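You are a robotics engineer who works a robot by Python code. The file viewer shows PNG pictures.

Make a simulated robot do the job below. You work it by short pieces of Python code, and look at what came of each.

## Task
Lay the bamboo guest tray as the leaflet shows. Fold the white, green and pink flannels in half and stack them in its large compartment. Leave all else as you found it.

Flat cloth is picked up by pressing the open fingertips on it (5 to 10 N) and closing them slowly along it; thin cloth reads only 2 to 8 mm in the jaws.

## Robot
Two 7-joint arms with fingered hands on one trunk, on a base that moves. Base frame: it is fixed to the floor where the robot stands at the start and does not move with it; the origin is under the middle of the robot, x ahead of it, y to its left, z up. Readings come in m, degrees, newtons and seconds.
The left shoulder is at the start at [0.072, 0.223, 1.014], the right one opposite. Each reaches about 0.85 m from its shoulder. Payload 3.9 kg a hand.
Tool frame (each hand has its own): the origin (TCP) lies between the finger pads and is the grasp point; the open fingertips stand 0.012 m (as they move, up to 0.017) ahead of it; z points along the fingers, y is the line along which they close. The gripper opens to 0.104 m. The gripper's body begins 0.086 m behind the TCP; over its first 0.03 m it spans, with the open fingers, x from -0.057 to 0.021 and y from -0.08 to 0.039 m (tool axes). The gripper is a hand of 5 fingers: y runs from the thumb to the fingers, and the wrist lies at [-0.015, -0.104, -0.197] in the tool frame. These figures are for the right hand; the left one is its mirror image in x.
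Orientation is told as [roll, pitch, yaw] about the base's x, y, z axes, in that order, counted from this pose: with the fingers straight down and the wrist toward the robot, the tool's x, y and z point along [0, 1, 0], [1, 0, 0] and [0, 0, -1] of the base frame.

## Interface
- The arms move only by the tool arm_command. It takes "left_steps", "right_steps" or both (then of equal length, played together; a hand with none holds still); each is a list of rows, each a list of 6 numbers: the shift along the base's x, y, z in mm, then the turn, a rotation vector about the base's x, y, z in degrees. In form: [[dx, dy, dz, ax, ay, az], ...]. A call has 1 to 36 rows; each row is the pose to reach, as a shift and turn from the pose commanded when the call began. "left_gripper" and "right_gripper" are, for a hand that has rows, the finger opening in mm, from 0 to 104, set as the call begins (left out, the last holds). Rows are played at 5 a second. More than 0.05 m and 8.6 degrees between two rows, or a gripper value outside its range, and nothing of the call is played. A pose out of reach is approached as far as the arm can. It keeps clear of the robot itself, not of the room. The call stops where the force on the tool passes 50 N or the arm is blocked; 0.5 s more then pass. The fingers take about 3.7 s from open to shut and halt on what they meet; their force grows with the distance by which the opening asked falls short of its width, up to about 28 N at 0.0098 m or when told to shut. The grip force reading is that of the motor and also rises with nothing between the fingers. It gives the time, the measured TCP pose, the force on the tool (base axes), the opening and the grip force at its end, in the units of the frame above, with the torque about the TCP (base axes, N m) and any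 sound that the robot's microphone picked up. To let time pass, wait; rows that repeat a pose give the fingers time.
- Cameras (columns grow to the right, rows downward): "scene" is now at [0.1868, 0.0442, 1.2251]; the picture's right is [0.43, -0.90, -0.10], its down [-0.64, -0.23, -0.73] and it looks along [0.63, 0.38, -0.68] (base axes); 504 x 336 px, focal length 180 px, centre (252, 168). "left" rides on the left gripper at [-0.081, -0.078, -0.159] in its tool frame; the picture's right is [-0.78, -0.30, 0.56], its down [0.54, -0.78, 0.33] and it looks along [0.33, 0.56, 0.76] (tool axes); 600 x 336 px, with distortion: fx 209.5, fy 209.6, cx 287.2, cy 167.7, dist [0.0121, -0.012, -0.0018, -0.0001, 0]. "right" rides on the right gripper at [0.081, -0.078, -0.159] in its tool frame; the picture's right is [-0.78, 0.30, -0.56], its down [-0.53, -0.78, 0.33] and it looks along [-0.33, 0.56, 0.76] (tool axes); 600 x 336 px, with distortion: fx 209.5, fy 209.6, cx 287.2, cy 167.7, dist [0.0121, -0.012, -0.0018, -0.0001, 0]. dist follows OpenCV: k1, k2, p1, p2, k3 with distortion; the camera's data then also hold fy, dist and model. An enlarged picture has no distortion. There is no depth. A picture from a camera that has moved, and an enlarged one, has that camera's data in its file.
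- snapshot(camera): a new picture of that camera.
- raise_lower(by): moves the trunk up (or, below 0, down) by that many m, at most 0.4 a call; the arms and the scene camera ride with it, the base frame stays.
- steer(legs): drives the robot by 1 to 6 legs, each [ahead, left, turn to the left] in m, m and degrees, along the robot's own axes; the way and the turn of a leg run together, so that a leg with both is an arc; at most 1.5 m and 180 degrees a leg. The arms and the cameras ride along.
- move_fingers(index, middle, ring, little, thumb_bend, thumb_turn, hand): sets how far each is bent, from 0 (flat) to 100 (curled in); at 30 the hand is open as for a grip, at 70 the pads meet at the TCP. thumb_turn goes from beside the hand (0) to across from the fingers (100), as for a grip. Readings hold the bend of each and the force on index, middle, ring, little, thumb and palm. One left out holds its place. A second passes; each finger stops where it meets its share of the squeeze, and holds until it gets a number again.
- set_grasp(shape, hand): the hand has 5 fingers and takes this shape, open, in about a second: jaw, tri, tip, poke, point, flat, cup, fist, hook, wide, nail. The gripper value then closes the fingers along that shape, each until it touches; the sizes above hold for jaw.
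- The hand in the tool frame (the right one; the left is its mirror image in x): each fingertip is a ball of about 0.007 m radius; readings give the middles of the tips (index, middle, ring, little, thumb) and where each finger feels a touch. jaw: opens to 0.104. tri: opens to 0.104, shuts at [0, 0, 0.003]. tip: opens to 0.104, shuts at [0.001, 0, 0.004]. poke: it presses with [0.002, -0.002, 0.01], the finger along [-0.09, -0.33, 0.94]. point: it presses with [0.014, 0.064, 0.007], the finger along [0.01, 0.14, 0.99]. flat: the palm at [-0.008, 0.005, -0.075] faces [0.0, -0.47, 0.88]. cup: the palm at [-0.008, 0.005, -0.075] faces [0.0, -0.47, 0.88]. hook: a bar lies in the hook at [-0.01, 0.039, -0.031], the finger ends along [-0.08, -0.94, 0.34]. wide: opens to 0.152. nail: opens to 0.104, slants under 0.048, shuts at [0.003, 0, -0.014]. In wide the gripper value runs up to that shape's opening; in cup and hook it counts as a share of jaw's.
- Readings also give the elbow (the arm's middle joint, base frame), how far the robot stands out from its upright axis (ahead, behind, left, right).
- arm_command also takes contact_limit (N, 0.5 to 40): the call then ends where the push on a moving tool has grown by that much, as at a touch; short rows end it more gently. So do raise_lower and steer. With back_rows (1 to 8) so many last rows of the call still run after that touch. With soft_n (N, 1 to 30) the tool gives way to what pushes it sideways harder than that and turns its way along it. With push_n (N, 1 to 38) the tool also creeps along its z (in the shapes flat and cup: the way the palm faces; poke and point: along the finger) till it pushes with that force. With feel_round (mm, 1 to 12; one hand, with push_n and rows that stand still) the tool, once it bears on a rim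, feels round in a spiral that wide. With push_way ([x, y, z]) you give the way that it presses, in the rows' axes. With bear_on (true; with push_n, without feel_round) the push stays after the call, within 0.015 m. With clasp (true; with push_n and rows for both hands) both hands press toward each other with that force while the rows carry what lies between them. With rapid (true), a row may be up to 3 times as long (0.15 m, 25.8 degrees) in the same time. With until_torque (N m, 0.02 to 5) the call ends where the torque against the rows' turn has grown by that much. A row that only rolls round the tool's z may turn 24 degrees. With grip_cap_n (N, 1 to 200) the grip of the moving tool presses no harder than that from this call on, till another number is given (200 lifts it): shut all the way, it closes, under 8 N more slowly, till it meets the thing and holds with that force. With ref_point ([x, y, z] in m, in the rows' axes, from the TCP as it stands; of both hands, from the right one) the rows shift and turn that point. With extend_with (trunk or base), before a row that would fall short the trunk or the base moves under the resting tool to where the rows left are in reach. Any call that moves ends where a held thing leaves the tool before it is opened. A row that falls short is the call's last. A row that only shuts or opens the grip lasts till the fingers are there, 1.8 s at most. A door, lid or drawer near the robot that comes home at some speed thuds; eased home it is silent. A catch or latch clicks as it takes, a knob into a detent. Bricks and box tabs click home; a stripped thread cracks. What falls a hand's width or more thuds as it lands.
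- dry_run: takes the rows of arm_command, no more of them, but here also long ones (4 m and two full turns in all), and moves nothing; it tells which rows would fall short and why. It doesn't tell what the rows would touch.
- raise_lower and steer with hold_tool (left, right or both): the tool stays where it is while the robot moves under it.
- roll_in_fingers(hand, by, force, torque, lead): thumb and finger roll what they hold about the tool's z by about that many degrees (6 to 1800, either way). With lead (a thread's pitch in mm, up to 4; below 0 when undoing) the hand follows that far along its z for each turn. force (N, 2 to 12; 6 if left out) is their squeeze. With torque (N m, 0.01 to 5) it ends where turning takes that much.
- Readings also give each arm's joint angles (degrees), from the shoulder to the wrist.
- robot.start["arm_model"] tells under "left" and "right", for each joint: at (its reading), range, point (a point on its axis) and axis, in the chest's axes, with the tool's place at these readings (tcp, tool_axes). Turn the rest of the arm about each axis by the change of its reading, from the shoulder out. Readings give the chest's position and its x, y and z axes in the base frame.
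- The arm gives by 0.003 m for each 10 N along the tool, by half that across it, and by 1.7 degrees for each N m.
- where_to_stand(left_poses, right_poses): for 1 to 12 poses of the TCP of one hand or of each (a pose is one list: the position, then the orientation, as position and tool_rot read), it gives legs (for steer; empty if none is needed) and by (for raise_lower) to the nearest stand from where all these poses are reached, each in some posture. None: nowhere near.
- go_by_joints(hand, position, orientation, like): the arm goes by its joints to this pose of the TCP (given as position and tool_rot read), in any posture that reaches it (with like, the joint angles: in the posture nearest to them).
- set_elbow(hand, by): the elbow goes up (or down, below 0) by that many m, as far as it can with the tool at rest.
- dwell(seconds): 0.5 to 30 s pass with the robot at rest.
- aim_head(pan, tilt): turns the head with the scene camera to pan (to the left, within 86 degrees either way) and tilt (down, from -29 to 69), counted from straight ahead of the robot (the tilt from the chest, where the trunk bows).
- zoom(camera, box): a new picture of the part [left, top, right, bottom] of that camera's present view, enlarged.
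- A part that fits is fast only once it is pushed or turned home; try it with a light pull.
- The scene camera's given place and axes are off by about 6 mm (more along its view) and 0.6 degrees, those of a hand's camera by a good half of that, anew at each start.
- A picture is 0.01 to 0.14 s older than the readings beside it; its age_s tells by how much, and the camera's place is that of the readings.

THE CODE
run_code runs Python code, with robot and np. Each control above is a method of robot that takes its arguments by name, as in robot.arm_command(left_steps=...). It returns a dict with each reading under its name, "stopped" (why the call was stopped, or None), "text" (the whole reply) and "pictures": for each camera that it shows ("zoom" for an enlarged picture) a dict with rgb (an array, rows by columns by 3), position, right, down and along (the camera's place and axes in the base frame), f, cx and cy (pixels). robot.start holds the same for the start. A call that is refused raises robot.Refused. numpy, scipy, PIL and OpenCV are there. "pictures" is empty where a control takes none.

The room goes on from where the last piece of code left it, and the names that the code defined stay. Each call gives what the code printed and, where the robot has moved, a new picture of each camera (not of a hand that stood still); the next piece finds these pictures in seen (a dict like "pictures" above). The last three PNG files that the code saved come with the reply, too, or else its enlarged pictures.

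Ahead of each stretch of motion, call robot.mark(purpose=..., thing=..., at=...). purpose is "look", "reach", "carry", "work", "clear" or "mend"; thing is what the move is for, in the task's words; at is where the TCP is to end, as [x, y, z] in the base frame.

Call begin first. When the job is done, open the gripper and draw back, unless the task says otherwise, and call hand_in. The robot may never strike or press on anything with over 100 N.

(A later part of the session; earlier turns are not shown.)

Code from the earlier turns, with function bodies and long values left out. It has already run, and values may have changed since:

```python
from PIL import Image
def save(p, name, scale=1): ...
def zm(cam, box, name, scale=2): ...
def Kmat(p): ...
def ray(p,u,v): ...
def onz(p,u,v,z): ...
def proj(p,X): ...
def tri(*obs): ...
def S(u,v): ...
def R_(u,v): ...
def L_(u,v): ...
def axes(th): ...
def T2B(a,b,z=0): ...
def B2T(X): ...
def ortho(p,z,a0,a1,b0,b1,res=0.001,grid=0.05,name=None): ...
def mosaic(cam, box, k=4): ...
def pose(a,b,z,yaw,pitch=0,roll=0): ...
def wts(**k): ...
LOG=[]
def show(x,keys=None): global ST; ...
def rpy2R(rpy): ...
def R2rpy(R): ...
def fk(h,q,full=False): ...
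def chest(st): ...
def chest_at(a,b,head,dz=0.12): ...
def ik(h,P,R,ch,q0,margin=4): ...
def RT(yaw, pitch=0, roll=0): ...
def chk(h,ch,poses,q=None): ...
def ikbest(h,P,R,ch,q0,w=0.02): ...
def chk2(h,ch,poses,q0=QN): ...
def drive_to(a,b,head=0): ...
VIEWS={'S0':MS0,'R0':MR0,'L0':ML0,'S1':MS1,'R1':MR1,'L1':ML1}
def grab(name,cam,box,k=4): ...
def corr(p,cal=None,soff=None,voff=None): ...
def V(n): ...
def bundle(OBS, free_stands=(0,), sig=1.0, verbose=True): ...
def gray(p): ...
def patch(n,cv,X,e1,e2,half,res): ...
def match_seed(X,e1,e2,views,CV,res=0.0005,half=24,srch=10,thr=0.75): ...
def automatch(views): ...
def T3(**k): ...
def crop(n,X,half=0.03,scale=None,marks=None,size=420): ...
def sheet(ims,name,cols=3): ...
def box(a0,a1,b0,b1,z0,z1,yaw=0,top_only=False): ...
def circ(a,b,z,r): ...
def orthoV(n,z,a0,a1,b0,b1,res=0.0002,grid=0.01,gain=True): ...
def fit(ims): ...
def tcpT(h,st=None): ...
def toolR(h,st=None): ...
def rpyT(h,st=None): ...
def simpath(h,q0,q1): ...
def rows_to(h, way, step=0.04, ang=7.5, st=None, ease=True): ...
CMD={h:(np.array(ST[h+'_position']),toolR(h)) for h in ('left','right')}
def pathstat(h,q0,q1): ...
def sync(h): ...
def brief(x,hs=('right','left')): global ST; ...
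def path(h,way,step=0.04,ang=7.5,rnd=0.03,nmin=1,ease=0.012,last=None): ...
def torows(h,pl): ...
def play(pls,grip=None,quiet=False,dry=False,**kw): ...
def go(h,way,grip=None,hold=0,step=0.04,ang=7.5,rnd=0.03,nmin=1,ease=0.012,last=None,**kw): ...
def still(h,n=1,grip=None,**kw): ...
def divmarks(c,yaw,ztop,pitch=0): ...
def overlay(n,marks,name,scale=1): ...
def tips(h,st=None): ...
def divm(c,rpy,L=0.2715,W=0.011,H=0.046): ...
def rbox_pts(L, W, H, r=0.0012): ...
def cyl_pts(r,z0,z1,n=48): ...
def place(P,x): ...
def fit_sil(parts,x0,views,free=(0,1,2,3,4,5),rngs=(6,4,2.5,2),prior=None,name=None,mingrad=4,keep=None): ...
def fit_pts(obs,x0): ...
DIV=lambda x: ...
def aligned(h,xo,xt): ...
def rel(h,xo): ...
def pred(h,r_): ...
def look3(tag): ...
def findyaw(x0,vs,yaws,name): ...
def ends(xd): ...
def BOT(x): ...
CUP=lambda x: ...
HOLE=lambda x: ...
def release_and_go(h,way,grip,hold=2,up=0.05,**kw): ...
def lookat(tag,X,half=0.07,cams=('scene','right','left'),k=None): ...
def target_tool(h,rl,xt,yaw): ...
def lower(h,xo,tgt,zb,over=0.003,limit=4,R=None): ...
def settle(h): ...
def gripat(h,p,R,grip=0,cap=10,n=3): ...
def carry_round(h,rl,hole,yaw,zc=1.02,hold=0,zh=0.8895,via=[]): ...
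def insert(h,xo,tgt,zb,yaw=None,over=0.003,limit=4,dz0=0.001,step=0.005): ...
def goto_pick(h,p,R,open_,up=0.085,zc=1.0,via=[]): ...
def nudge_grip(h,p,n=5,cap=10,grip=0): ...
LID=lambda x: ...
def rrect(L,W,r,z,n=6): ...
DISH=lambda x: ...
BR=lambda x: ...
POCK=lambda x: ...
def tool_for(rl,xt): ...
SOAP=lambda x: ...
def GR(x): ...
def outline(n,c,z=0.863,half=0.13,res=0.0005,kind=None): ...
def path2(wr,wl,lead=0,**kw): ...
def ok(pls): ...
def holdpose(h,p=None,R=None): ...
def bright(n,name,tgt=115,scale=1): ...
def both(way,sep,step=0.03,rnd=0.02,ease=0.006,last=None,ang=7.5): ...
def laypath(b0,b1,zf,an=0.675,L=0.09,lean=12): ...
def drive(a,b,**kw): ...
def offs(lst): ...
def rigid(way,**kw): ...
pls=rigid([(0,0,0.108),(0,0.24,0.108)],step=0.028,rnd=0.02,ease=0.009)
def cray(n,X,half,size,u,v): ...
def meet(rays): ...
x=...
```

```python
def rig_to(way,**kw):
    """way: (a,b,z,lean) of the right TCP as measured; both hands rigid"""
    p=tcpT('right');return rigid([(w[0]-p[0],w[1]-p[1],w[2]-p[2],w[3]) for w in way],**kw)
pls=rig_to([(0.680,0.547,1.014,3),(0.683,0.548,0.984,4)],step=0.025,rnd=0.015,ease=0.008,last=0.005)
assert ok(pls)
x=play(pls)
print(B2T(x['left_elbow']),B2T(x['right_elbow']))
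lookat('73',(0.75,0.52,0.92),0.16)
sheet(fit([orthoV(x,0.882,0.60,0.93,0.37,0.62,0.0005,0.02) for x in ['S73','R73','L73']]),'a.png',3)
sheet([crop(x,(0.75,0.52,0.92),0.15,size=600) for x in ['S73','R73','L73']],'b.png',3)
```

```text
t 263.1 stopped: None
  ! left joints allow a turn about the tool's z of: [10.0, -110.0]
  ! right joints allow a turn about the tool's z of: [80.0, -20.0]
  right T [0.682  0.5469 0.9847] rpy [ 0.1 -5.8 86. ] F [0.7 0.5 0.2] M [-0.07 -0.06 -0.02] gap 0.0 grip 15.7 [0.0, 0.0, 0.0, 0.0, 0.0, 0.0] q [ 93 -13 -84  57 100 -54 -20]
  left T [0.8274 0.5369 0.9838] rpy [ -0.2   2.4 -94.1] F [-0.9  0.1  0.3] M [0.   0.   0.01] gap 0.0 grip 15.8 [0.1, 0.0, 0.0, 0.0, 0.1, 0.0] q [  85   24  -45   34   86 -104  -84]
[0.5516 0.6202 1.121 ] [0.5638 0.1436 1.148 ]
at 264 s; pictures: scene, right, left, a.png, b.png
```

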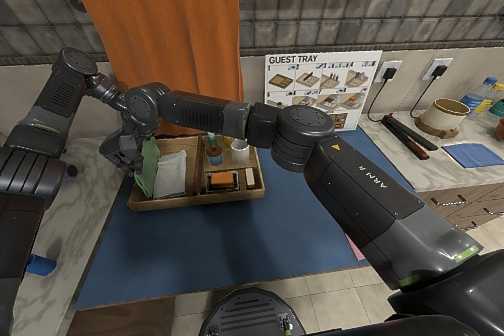

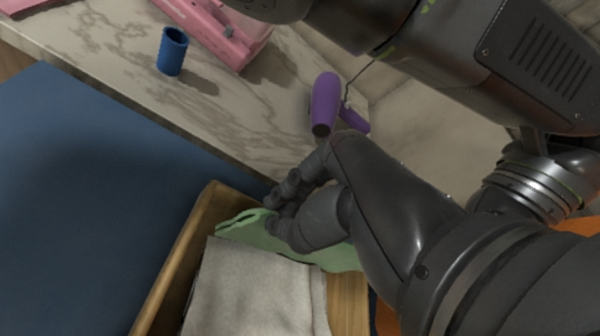

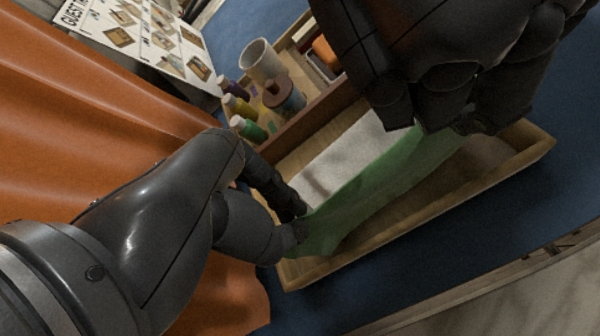

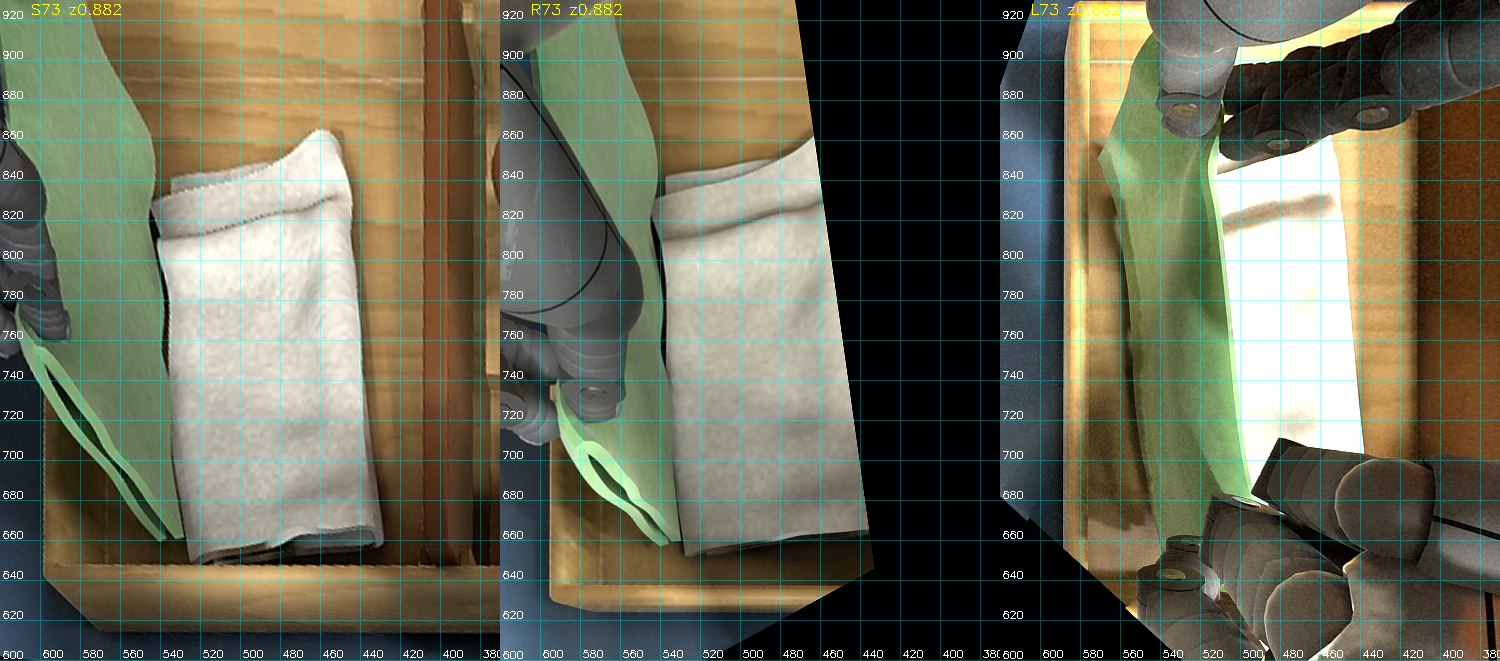

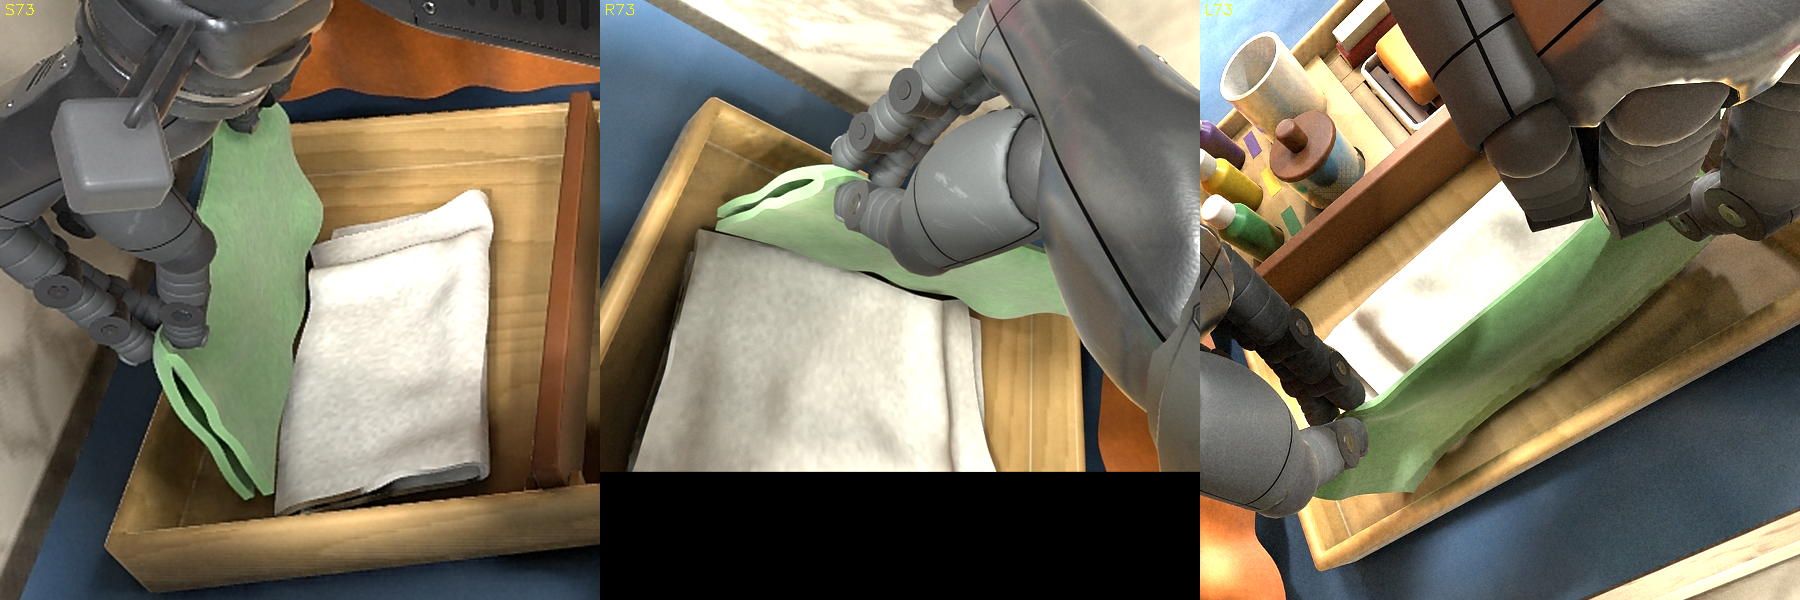

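```python
robot.mark(purpose="carry",thing="green flannel: lay it folded on the white one",at=T2B(0.683,0.459,0.899).tolist())
way=[(0.683,0.540,0.979,1)]
for a,b,z,ln in laypath(0.540,0.459,0.878,an=0.683,L=0.094,lean=8)[1:]: way.append((a,b,z,ln-4+0.5))
print(np.round(way,3))
pls=rig_to(way,step=0.013,rnd=0.01,ease=0.005,last=0.004)
assert ok(pls)
x=play(pls)
lookat('74',(0.75,0.49,0.89),0.16)
sheet(fit([orthoV(x,0.884,0.60,0.93,0.37,0.62,0.0005,0.02) for x in ['S74','R74','L74']]),'a.png',3)
sheet([crop(x,(0.75,0.48,0.89),0.15,size=600) for x in ['S74','R74','L74']],'b.png',3)
```

```text
[[0.683 0.54  0.979 1.   ]
 [0.683 0.518 0.971 1.3  ]
 [0.683 0.497 0.96  2.1  ]
 [0.683 0.48  0.944 2.9  ]
 [0.683 0.467 0.923 3.7  ]
 [0.683 0.459 0.899 4.5  ]]
t 266.4 stopped: None
  ! left joints allow a turn about the tool's z of: [10.0, -110.0]
  ! right joints allow a turn about the tool's z of: [140.0, -60.0]
  right T [0.6829 0.4585 0.8992] rpy [  0.4 -10.3  85.9] F [0.2 0.  1. ] M [-0.1  -0.04 -0.03] gap 0.0 grip 15.8 [0.1, 0.0, 0.0, 0.1, 0.0, 0.0] q [ 83   6 -88  77  96 -43 -22]
  left T [0.8274 0.4484 0.8977] rpy [ -0.7   7.  -94. ] F [-0.6  0.1  0.8] M [-0.03 -0.03  0.02] gap 0.0 grip 16.2 [0.0, 0.1, 0.0, 0.0, 0.0, 0.0] q [ 77  19 -50  43  83 -93 -75]
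at 266 s; pictures: scene, right, left, a.png, b.png
```

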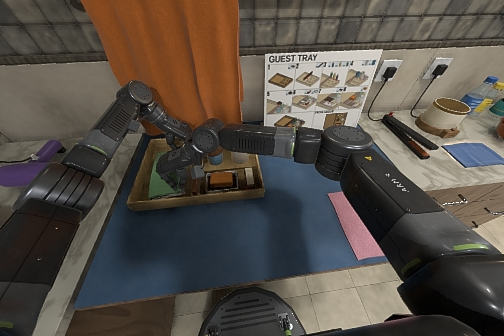

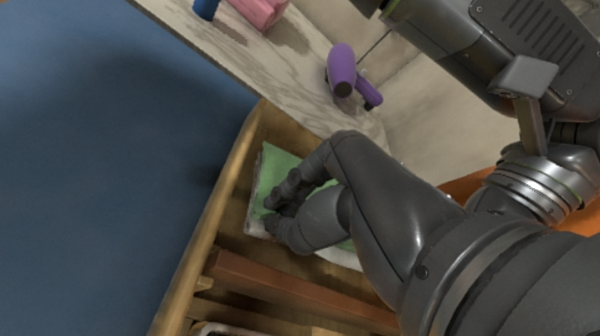

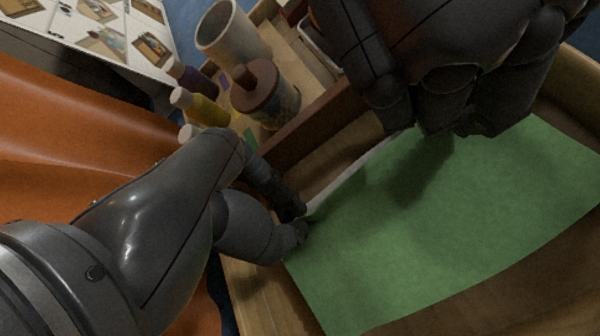

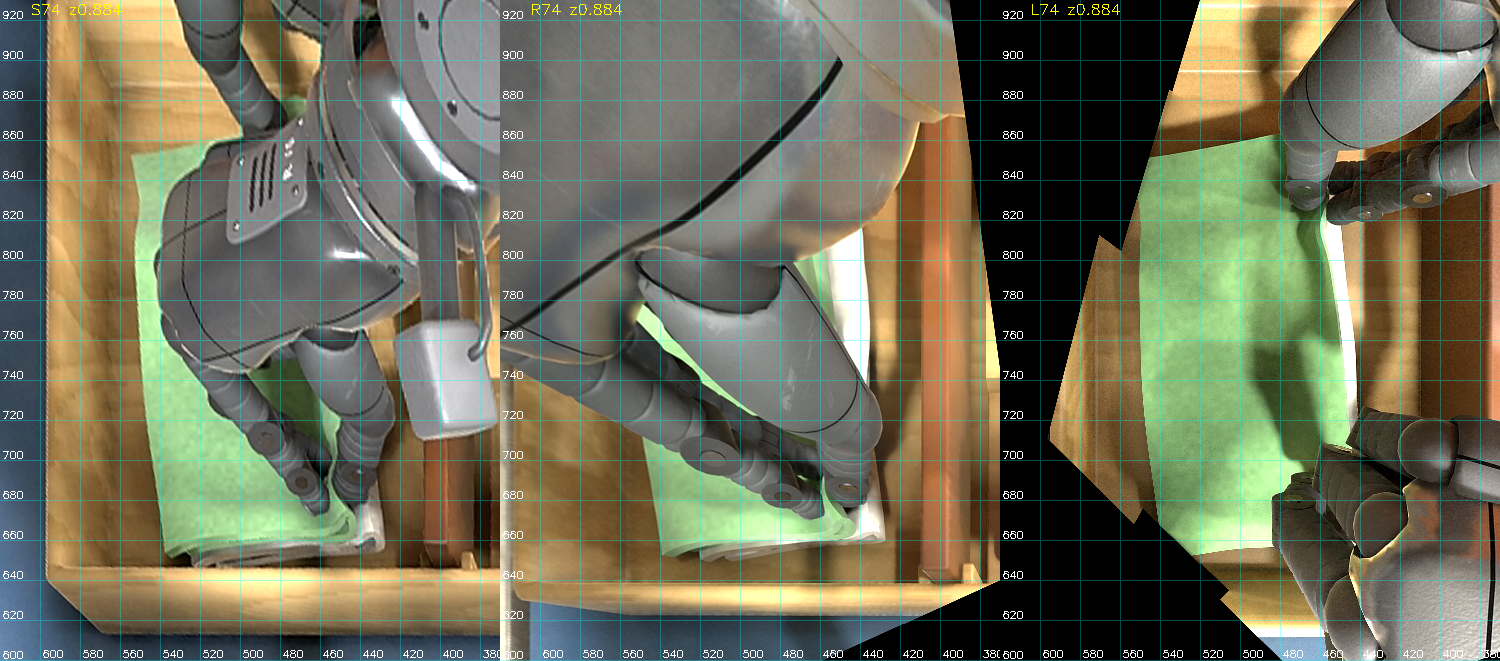

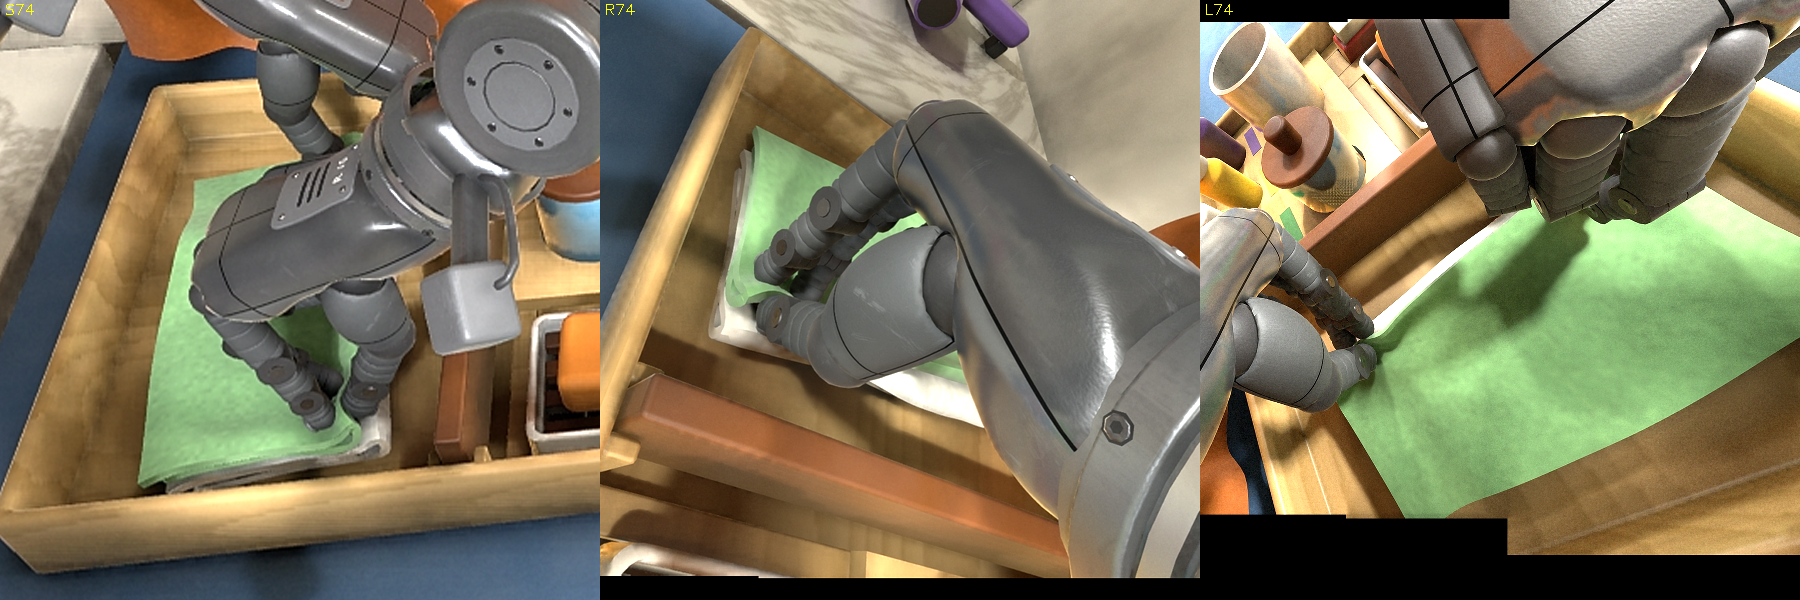

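```python
robot.mark(purpose="clear",thing="green flannel",at=T2B(0.683,0.452,0.93).tolist())
def rel(h,lst): return [(CMD[h][0]+T2B(*d),CMD[h][1]) for d in lst]
seq=[(0.002,0.0005),(0.004,0.001),(0.006,0.002),(0.008,0.003),(0.008,0.006),(0.008,0.012),(0.008,0.020),(0.008,0.027),(0.008,0.030)]
pls={'right':rel('right',[(0,-s,z) for s,z in seq]),'left':rel('left',[(0,s,z) for s,z in seq])}
x=play(pls,{'right':24,'left':22})
lookat('75',(0.75,0.49,0.89),0.16)
sheet(fit([orthoV(x,0.884,0.60,0.93,0.37,0.62,0.0005,0.02) for x in ['S75','R75','L75']]),'a.png',3)
sheet([crop('S75',(0.69,0.46,0.90),0.08,size=600),crop('R75',(0.69,0.46,0.90),0.06,size=600),crop('L75',(0.82,0.46,0.90),0.06,size=600)],'b.png',3)
```

```text
t 268.5 stopped: None
  ! left joints allow a turn about the tool's z of: [10.0, -120.0]
  ! right joints allow a turn about the tool's z of: [140.0, -70.0]
  right T [0.6829 0.4509 0.9287] rpy [  0.4 -10.3  85.9] F [-0.   0.2 -0.1] M [-0.05  0.02  0.  ] gap 0.0246 grip 0.0 [0.0, 0.0, 0.0, 0.1, 0.0, 0.0] q [ 86   7 -87  80  97 -46 -20]
  left T [0.8281 0.4571 0.9281] rpy [ -0.6   6.9 -94. ] F [-0.2  0.2  0.4] M [-0.03 -0.04 -0.01] gap 0.0218 grip 0.1 [0.0, 0.0, 0.1, 0.0, 0.0, 0.0] q [ 79  20 -49  44  84 -96 -74]
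at 269 s; pictures: scene, right, left, a.png, b.png
```

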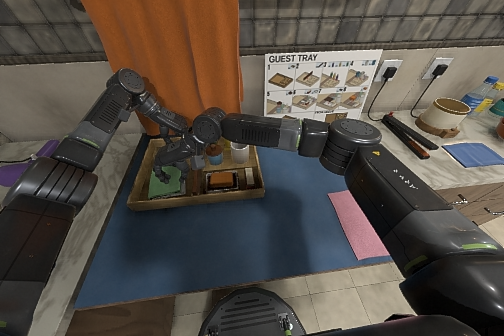

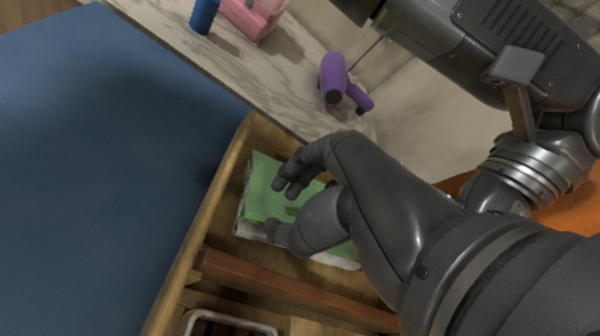

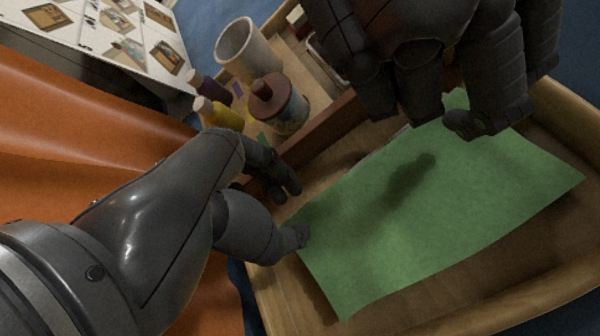

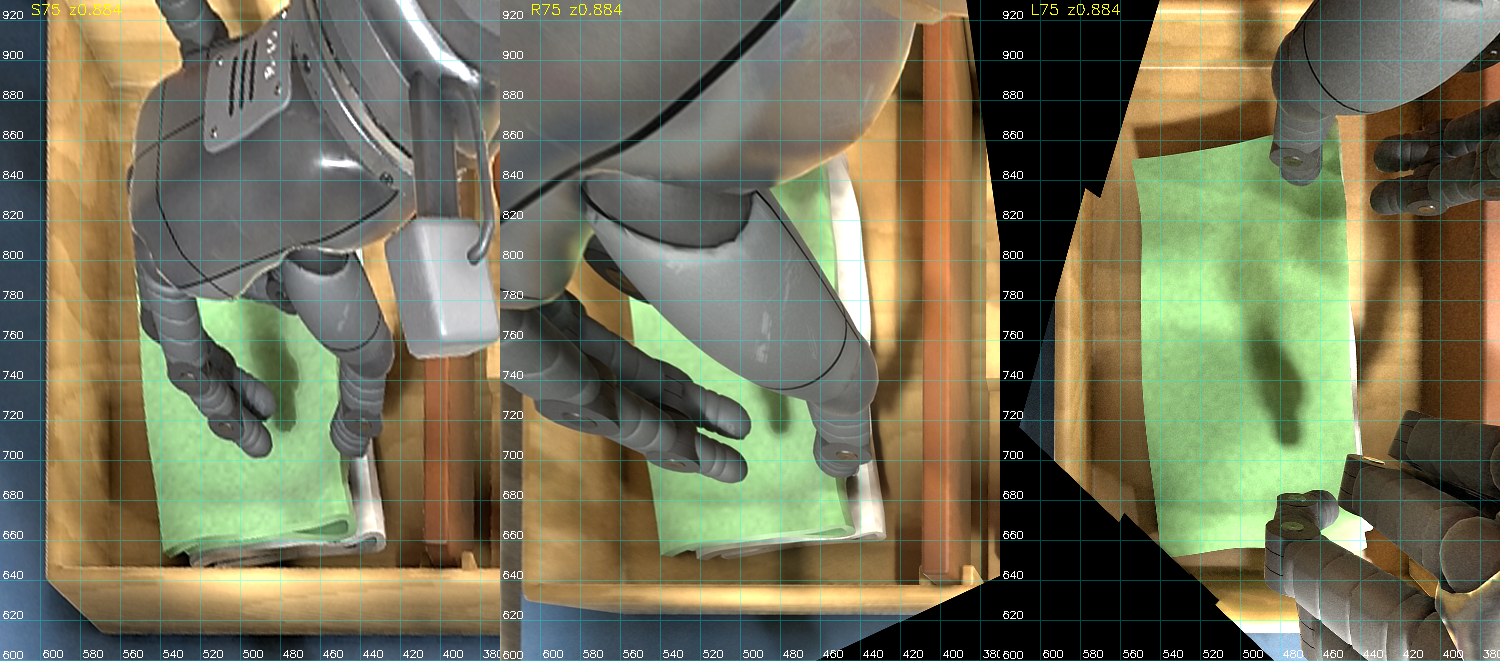

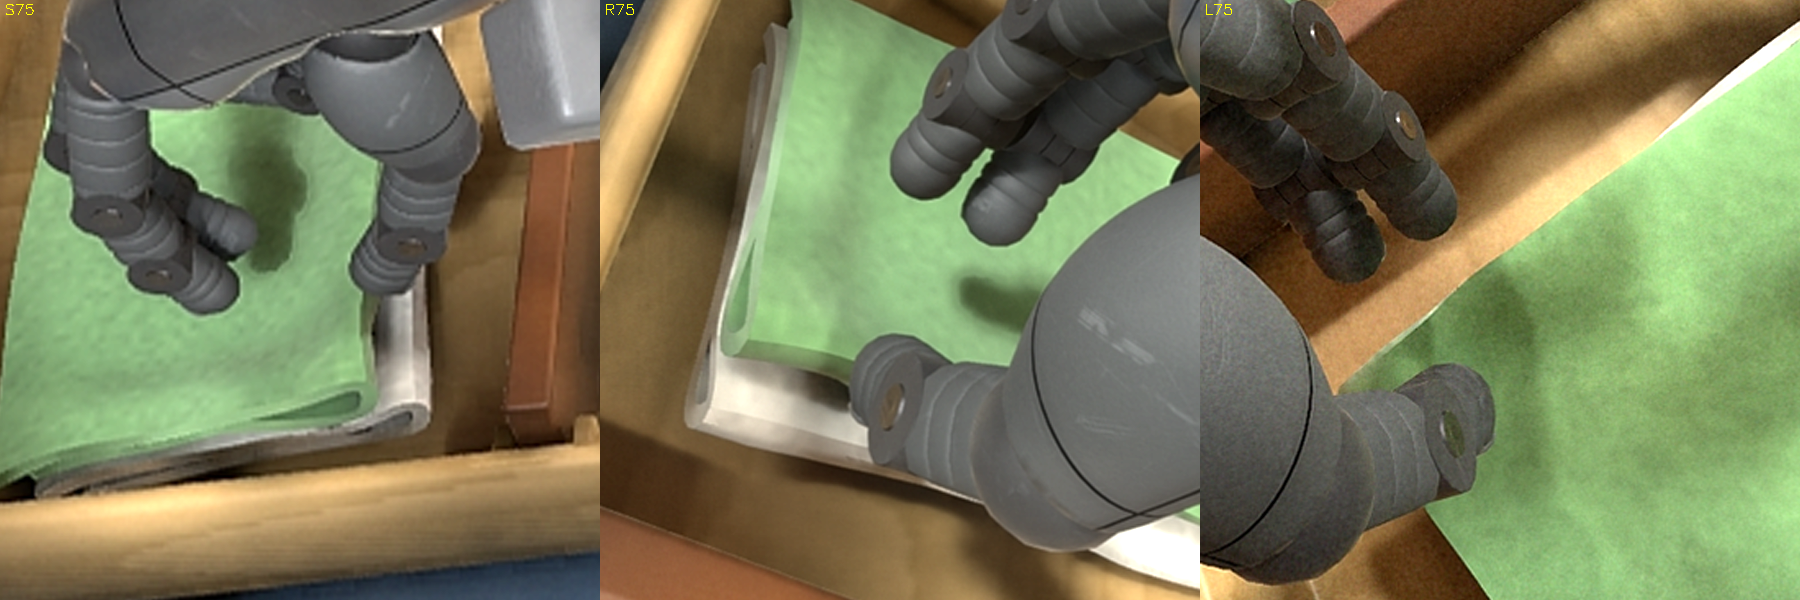

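```python
ywp=np.degrees(np.arctan2(-0.1188+0.1138,0.148));print(ywp)
for h in ('right','left'): print(h,[j['range'] for j in robot.start['arm_model'][h]['joints']] if 'joints' in robot.start['arm_model'][h] else robot.start['arm_model'][h].keys())
for st in [(0.222,0.274),(0.222,0.20),(0.222,0.15),(0.20,0.10),(0.18,0.05)]:
    print(st);ch=chest_at(*st,0)
    chk2('right',ch,[('pick',0.437,-0.1138,0.874,90+ywp,-1.5),('up',0.437,-0.1138,1.02,90+ywp,-1.5),('mid',0.50,st[1]-0.1,1.02,90+ywp,-1.5)])
    chk2('left',ch,[('pick',0.584,-0.1188,0.874,-90+ywp,-1.5),('up',0.584,-0.1188,1.02,-90+ywp,-1.5)])
```

```text
-1.9349323095527717
right dict_keys(['at', 'range', 'point', 'axis', 'slides', 'tcp', 'tool_axes'])
left dict_keys(['at', 'range', 'point', 'axis', 'slides', 'tcp', 'tool_axes'])
(0.222, 0.274)
  pick       err   0.0 [ 71. 109. -89. 120. 128. -65. -93.] elbow [ 0.17 -0.26  1.18]
  up         err   0.0 [ 79. 112. -66. 120. 137. -87. -77.] elbow [ 0.15 -0.26  1.18]
  mid        err   0.0 [ 86.  59. -66. 137. 108. -67. -10.] elbow [ 0.43 -0.22  1.13]
  pick       err  56.6 [ 77. -21. -90.  63.  79. -40.  -9.] elbow [0.54 0.36 1.06]
  up         err  55.1 [101. -21. -90.  65. 101. -42.  -7.] elbow [0.55 0.36 1.19]
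(0.222, 0.2)
  pick       err   0.0 [ 62. 105. -81. 132. 122. -54. -80.] elbow [ 0.19 -0.34  1.18]
  up         err   0.0 [ 84. 107. -67. 132. 135. -80. -62.] elbow [ 0.17 -0.34  1.17]
  mid        err   0.0 [ 86.  59. -66. 137. 108. -67. -10.] elbow [ 0.43 -0.29  1.13]
  pick       err   2.7 [ 81. -21. -90.  61.  85. -50. -13.] elbow [0.54 0.29 1.08]
  up         err   2.2 [104. -21. -90.  61. 108. -53. -12.] elbow [0.54 0.29 1.2 ]
(0.222, 0.15)
  pick       err   0.0 [ 50. 101. -70. 138. 115. -48. -67.] elbow [ 0.22 -0.4   1.18]
  up         err   0.0 [-16.  75.  46. 139. 126. -89. -39.] elbow [ 0.24 -0.39  1.07]
  mid        err   0.0 [ 86.  59. -66. 137. 108. -67. -10.] elbow [ 0.43 -0.34  1.13]
  pick       err   0.0 [ 77. -12. -85.  73.  78. -55.  -9.] elbow [0.55 0.29 1.06]
  up         err   0.0 [ 98. -12. -82.  74.  96. -59.  -6.] elbow [0.56 0.29 1.17]
(0.2, 0.1)
  pick       err   0.0 [ 19.  87. -34. 140. 102. -51. -48.] elbow [ 0.25 -0.45  1.12]
  up         err   0.0 [ 40.  87. -18. 140. 125. -72. -35.] elbow [ 0.26 -0.45  1.14]
  mid        err   0.0 [ 86.  57. -66. 132. 108. -68. -13.] elbow [ 0.42 -0.39  1.13]
  pick       err   0.0 [ 76.  -4. -83.  80.  79. -57. -13.] elbow [0.54 0.29 1.05]
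  up         err   0.0 [ 96.  -4. -80.  80.  96. -62.  -9.] elbow [0.55 0.28 1.16]
(0.18, 0.05)
  pick       err   0.0 [ 44.  74. -56. 139.  91. -57. -33.] elbow [ 0.29 -0.48  1.07]
  up         err   0.0 [ 78.  74. -55. 140. 117. -70. -23.] elbow [ 0.31 -0.48  1.13]
  mid        err   0.0 [ 86.  56. -67. 128. 108. -69. -16.] elbow [ 0.41 -0.43  1.13]
  pick       err   0.0 [ 75.   4. -80.  84.  81. -59. -17.] elbow [0.52 0.28 1.04]
  up         err   0.0 [ 94.   4. -78.  85.  97. -64. -12.] elbow [0.54 0.28 1.15]
at 269 s; pictures: none, as the robot has not moved
```

```python
st=(0.14,-0.03);ch=chest_at(*st,0)
chk2('right',ch,[('pick',0.437,-0.1138,0.874,90+ywp,-1.5),('up',0.437,-0.1138,1.03,90+ywp,-1.5)])
chk2('left',ch,[('pick',0.584,-0.1188,0.874,-90+ywp,-1.5),('up',0.584,-0.1188,1.03,-90+ywp,-1.5)])
da,db=0.2221-st[0]-0.003,0.274-st[1]
wr=[((0.675,0.45,0.98),RT(87,-7)),((0.555,0.41,0.992),RT(88,-1.5)),((0.437+da,-0.1138+db,0.985),RT(90+ywp,-1.5))]
wl=[((0.822,0.458,0.985),RT(-93,3.5)),((0.703,0.425,0.995),RT(-92,-1.5)),((0.584+da,-0.1188+db,0.985),RT(-90+ywp,-1.5))]
pls=path2(wr,wl,step=0.035,rnd=0.04)
print(len(pls['right']),len(pls['left']),ok(pls))
for r,l in zip(pls['right'],pls['left']): print(B2T(r[0]).round(3),B2T(l[0]).round(3),(B2T(l[0])-B2T(r[0])).round(3))
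Image.fromarray(robot.snapshot(camera='scene')['pictures']['scene']['rgb']).resize((1008,672),Image.LANCZOS).save('a.png')
```

```text
pick       err   0.0 [ 60.  55. -69. 132.  82. -60. -17.] elbow [ 0.34 -0.51  1.04]
  up         err   0.0 [ 89.  54. -67. 132. 107. -68.  -9.] elbow [ 0.37 -0.5   1.14]
  pick       err   0.0 [ 73.  15. -75.  86.  86. -62. -28.] elbow [0.47 0.26 1.04]
  up         err   0.0 [ 92.  14. -73.  86. 101. -70. -21.] elbow [0.49 0.26 1.14]
15 15 True
[0.682 0.451 0.942] [0.827 0.459 0.941] [ 0.144  0.007 -0.   ]
[0.678 0.45  0.962] [0.824 0.458 0.963] [0.146 0.008 0.001]
[0.662 0.446 0.98 ] [0.81  0.455 0.984] [0.148 0.009 0.004]
[0.634 0.436 0.984] [0.781 0.447 0.988] [0.147 0.01  0.004]
[0.605 0.427 0.987] [0.75  0.438 0.991] [0.144 0.011 0.004]
[0.578 0.416 0.99 ] [0.721 0.427 0.993] [0.144 0.011 0.004]
[0.558 0.398 0.991] [0.703 0.407 0.994] [0.145 0.009 0.003]
[0.548 0.372 0.991] [0.695 0.377 0.993] [0.147 0.005 0.002]
[0.543 0.342 0.99 ] [0.69  0.345 0.992] [0.147 0.004 0.002]
[0.538 0.312 0.989] [0.684 0.314 0.99 ] [0.147 0.002 0.001]
[0.532 0.281 0.988] [0.679 0.282 0.989] [0.147 0.    0.001]
[0.527 0.251 0.987] [0.674 0.25  0.988] [ 0.147 -0.001  0.001]
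[0.522 0.221 0.986] [0.669 0.218 0.986] [ 0.147 -0.003  0.   ]
[0.518 0.201 0.985] [0.665 0.196 0.985] [ 0.147 -0.004  0.   ]
[0.516 0.19  0.985] [0.663 0.185 0.985] [ 0.147 -0.005  0.   ]
at 269 s; pictures: scene, a.png
```

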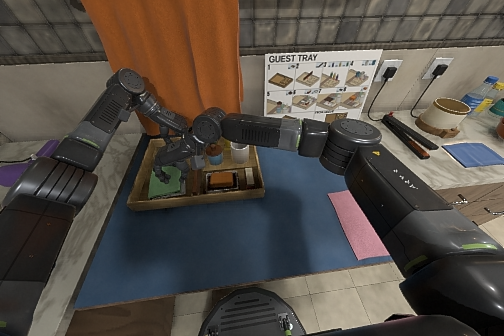

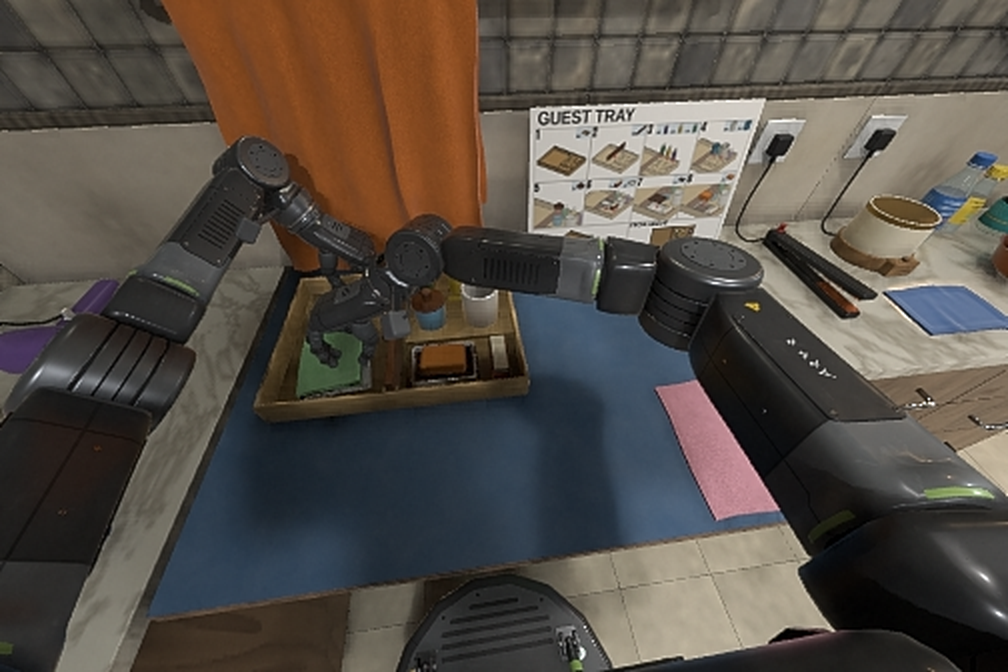

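```python
robot.mark(purpose="reach",thing="pink flannel",at=T2B(0.437,-0.1138,0.88).tolist())
x=play(pls,{'right':38,'left':38})
assert x['stopped'] is None
lookat('76',(0.75,0.49,0.885),0.16,cams=('scene',))
x=drive(*st)
n=lookat('77',(0.516,-0.116,0.863),0.14)
sheet(fit([orthoV(x,0.863,0.39,0.65,-0.25,0.02,0.0006,0.02) for x in n]),'a.png',3)
sheet(fit([orthoV('S76',0.886,0.60,0.93,0.35,0.62,0.0005,0.02),crop('S76',(0.75,0.49,0.885),0.15,size=660)]),'b.png',2)
```

```text
t 272.7 stopped: None
  ! left joints allow a turn about the tool's z of: [100.0, -110.0]
  ! right joints allow a turn about the tool's z of: [20.0, -190.0]
  right T [0.5147 0.1889 0.9825] rpy [ 0.  -1.6 88. ] F [-0.2 -0.2 -0.1] M [ 0.03 -0.03 -0.01] gap 0.0374 grip 0.1 [0.1, 0.0, 0.0, 0.1, 0.0, 0.0] q [ 98  57 -88 135 103 -55 -12]
  left T [0.6626 0.1822 0.9825] rpy [  0.   -1.5 -91.8] F [-0.2  0.1  0.4] M [ 0.01 -0.04  0.02] gap 0.0367 grip 0.1 [0.0, 0.0, 0.0, 0.0, 0.1, 0.1] q [ 71   8 -53  89  79 -85 -22]
leg [-0.082 -0.304  0.   ]
t 275.4 stopped: None
  right T [ 0.4353 -0.1214  0.9826] rpy [-0.  -1.7 88. ] F [-0.3 -0.2  0.2] M [-0.01 -0.04 -0.04] gap 0.0374 grip 0.1 [0.0, 0.0, 0.0, 0.0, 0.0, 0.0] q [ 97  57 -88 135 103 -55 -12]
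  left T [ 0.5831 -0.1277  0.983 ] rpy [  0.   -1.4 -91.8] F [-0.4  0.1  0.3] M [-0.02 -0.06  0.01] gap 0.0367 grip 0.1 [0.0, 0.0, 0.0, 0.1, 0.0, 0.0] q [ 71   8 -53  89  79 -85 -22]
base [ 0.1404 -0.0346] 25.3
at 275 s; pictures: scene, right, left, a.png, b.png
```

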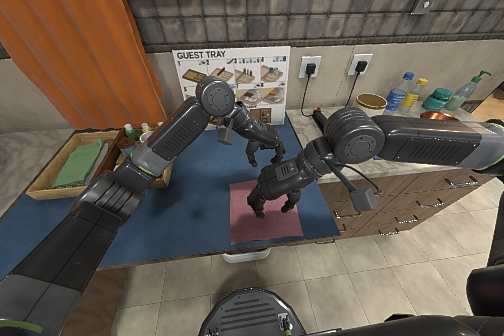

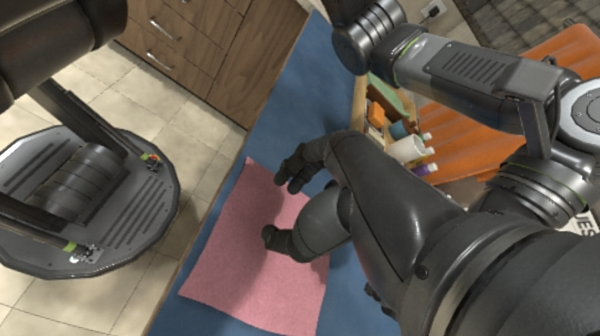

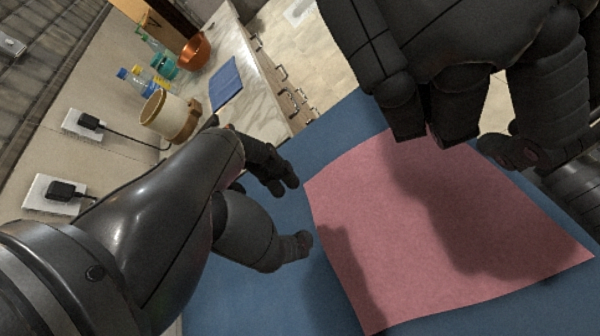

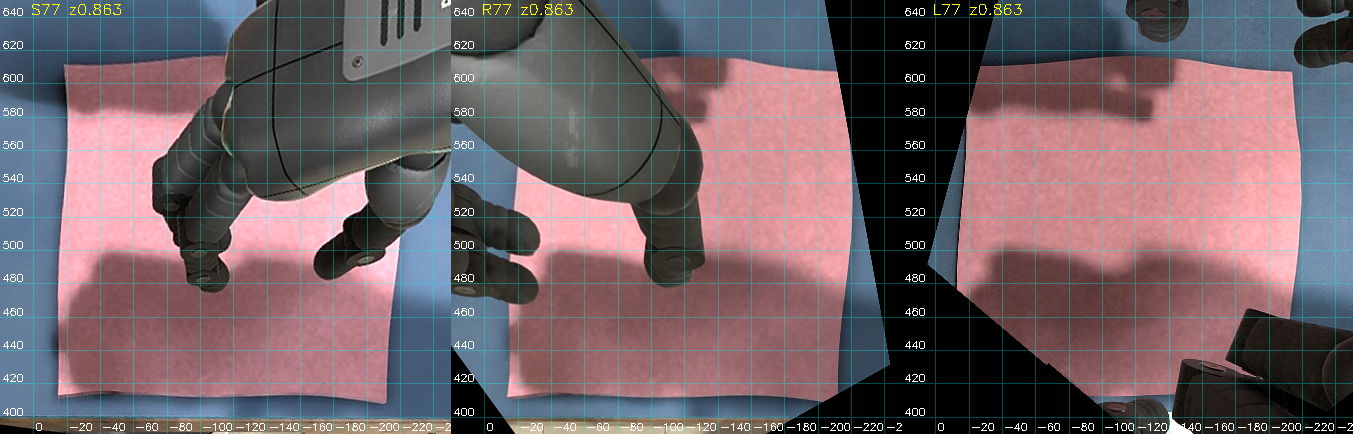

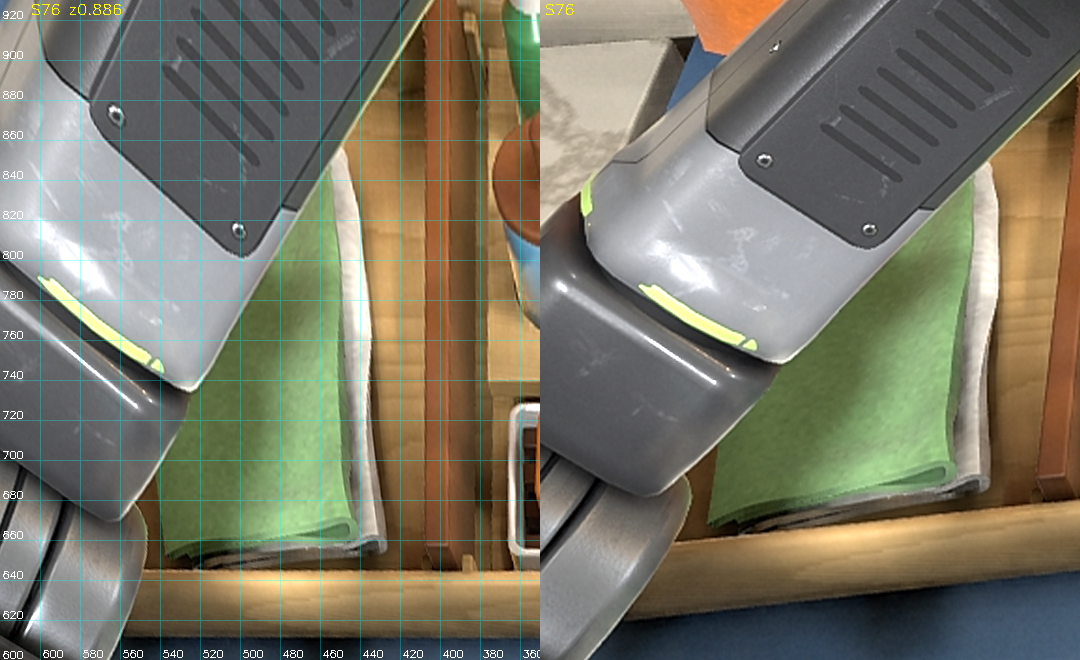

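```python
wr=[((0.4365,-0.1135,0.880),RT(90+ywp,-1.5))];wl=[((0.584,-0.118,0.880),RT(-90+ywp,-1.5))]
pls=path2(wr,wl,step=0.03,last=0.006)
assert ok(pls)
x=play(pls,{'right':39,'left':39})
assert x['stopped'] is None
robot.mark(purpose="work",thing="pink flannel: pinch up its middle line to fold it in half",at=T2B(0.4365,-0.1135,0.874).tolist())
x=play({h:[CMD[h]]*5 for h in ('right','left')},push_n=7)
if x['stopped'] is None and min(x['right_ft_force'][2],x['left_ft_force'][2])>4:
    x=play({h:[CMD[h]]*10 for h in ('right','left')},{'right':0,'left':0},push_n=7,grip_cap_n=16)
print(tips('left'),tips('right'))
lookat('78',(0.516,-0.116,0.863),0.14)
sheet([crop('R78',(0.432,-0.118,0.87),0.04,size=600),crop('L78',(0.583,-0.112,0.87),0.04,size=600),crop('S78',(0.44,-0.116,0.87),0.06,size=600)],'a.png',3)
sheet(fit([orthoV(x,0.863,0.39,0.65,-0.25,0.02,0.0006,0.02) for x in ['S78','R78','L78']]),'b.png',3)
```

```text
t 277.1 stopped: None
  ! left joints allow a turn about the tool's z of: [130.0, -110.0]
  ! right joints allow a turn about the tool's z of: [30.0, -200.0]
  right T [ 0.4351 -0.1138  0.8774] rpy [ 0.1 -1.7 88.1] F [-0.3 -0.1 -0.1] M [ 0.01 -0.04 -0.02] gap 0.0374 grip 0.0 [0.0, 0.1, 0.1, 0.0, 0.0, 0.0] q [ 85  55 -97 133  84 -45 -12]
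  left T [ 0.5835 -0.1202  0.8773] rpy [  0.   -1.5 -91.7] F [-0.4  0.2  0.4] M [-0.01 -0.06  0.03] gap 0.0374 grip 0.1 [0.1, 0.1, 0.0, 0.0, 0.0, 0.0] q [ 60  11 -57  88  73 -77 -30]
t 278.7 stopped: None
  ! left joints allow a turn about the tool's z of: [120.0, -110.0]
  ! right joints allow a turn about the tool's z of: [30.0, -200.0]
  right T [ 0.435  -0.1135  0.8745] rpy [-0.1 -1.5 88.1] F [-0.3 -0.3  8.3] M [-0.24 -0.02 -0.02] gap 0.0378 grip 0.1 [0.0, 0.0, 0.0, 0.1, 0.0, 0.0] q [ 84  55 -98 133  83 -45 -12]
  left T [ 0.5835 -0.1202  0.874 ] rpy [  0.2  -1.4 -91.7] F [0.1 1.1 6.3] M [ 0.1  -0.06  0.04] gap 0.0378 grip 0.1 [0.0, 0.0, 0.1, 0.1, 0.0, 0.1] q [ 60  11 -57  88  73 -76 -30]
t 282.8 stopped: None
  ! left joints allow a turn about the tool's z of: [120.0, -110.0]
  ! right joints allow a turn about the tool's z of: [30.0, -200.0]
  right T [ 0.4355 -0.1142  0.8741] rpy [-0.2 -1.5 88.1] F [ 0.3 -1.8  7.2] M [-0.18  0.01  0.03] gap 0.0 grip 16.2 [0.0, 0.0, 0.0, 0.1, 0.0, 0.0] q [ 84  55 -98 133  83 -45 -12]
  left T [ 0.5833 -0.1211  0.8736] rpy [  0.2  -1.6 -91.8] F [ 0.2 -0.9  7.2] M [ 0.04 -0.08  0.  ] gap 0.0 grip 16.2 [0.1, 0.1, 0.0, 0.0, 0.0, 0.0] q [ 60  11 -57  88  73 -76 -30]
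[array([ 0.5736, -0.1184,  0.8708]), array([ 0.5934, -0.1192,  0.8713]), array([ 0.6081, -0.1174,  0.9395]), array([ 0.6199, -0.1147,  0.9427]), array([ 0.5827, -0.105 ,  0.87  ])] [array([ 0.4254, -0.1171,  0.8718]), array([ 0.444 , -0.1165,  0.8711]), array([ 0.46  , -0.1205,  0.9405]), array([ 0.4711, -0.1227,  0.944 ]), array([ 0.4355, -0.1313,  0.8709])]
at 283 s; pictures: scene, right, left, a.png, b.png
```

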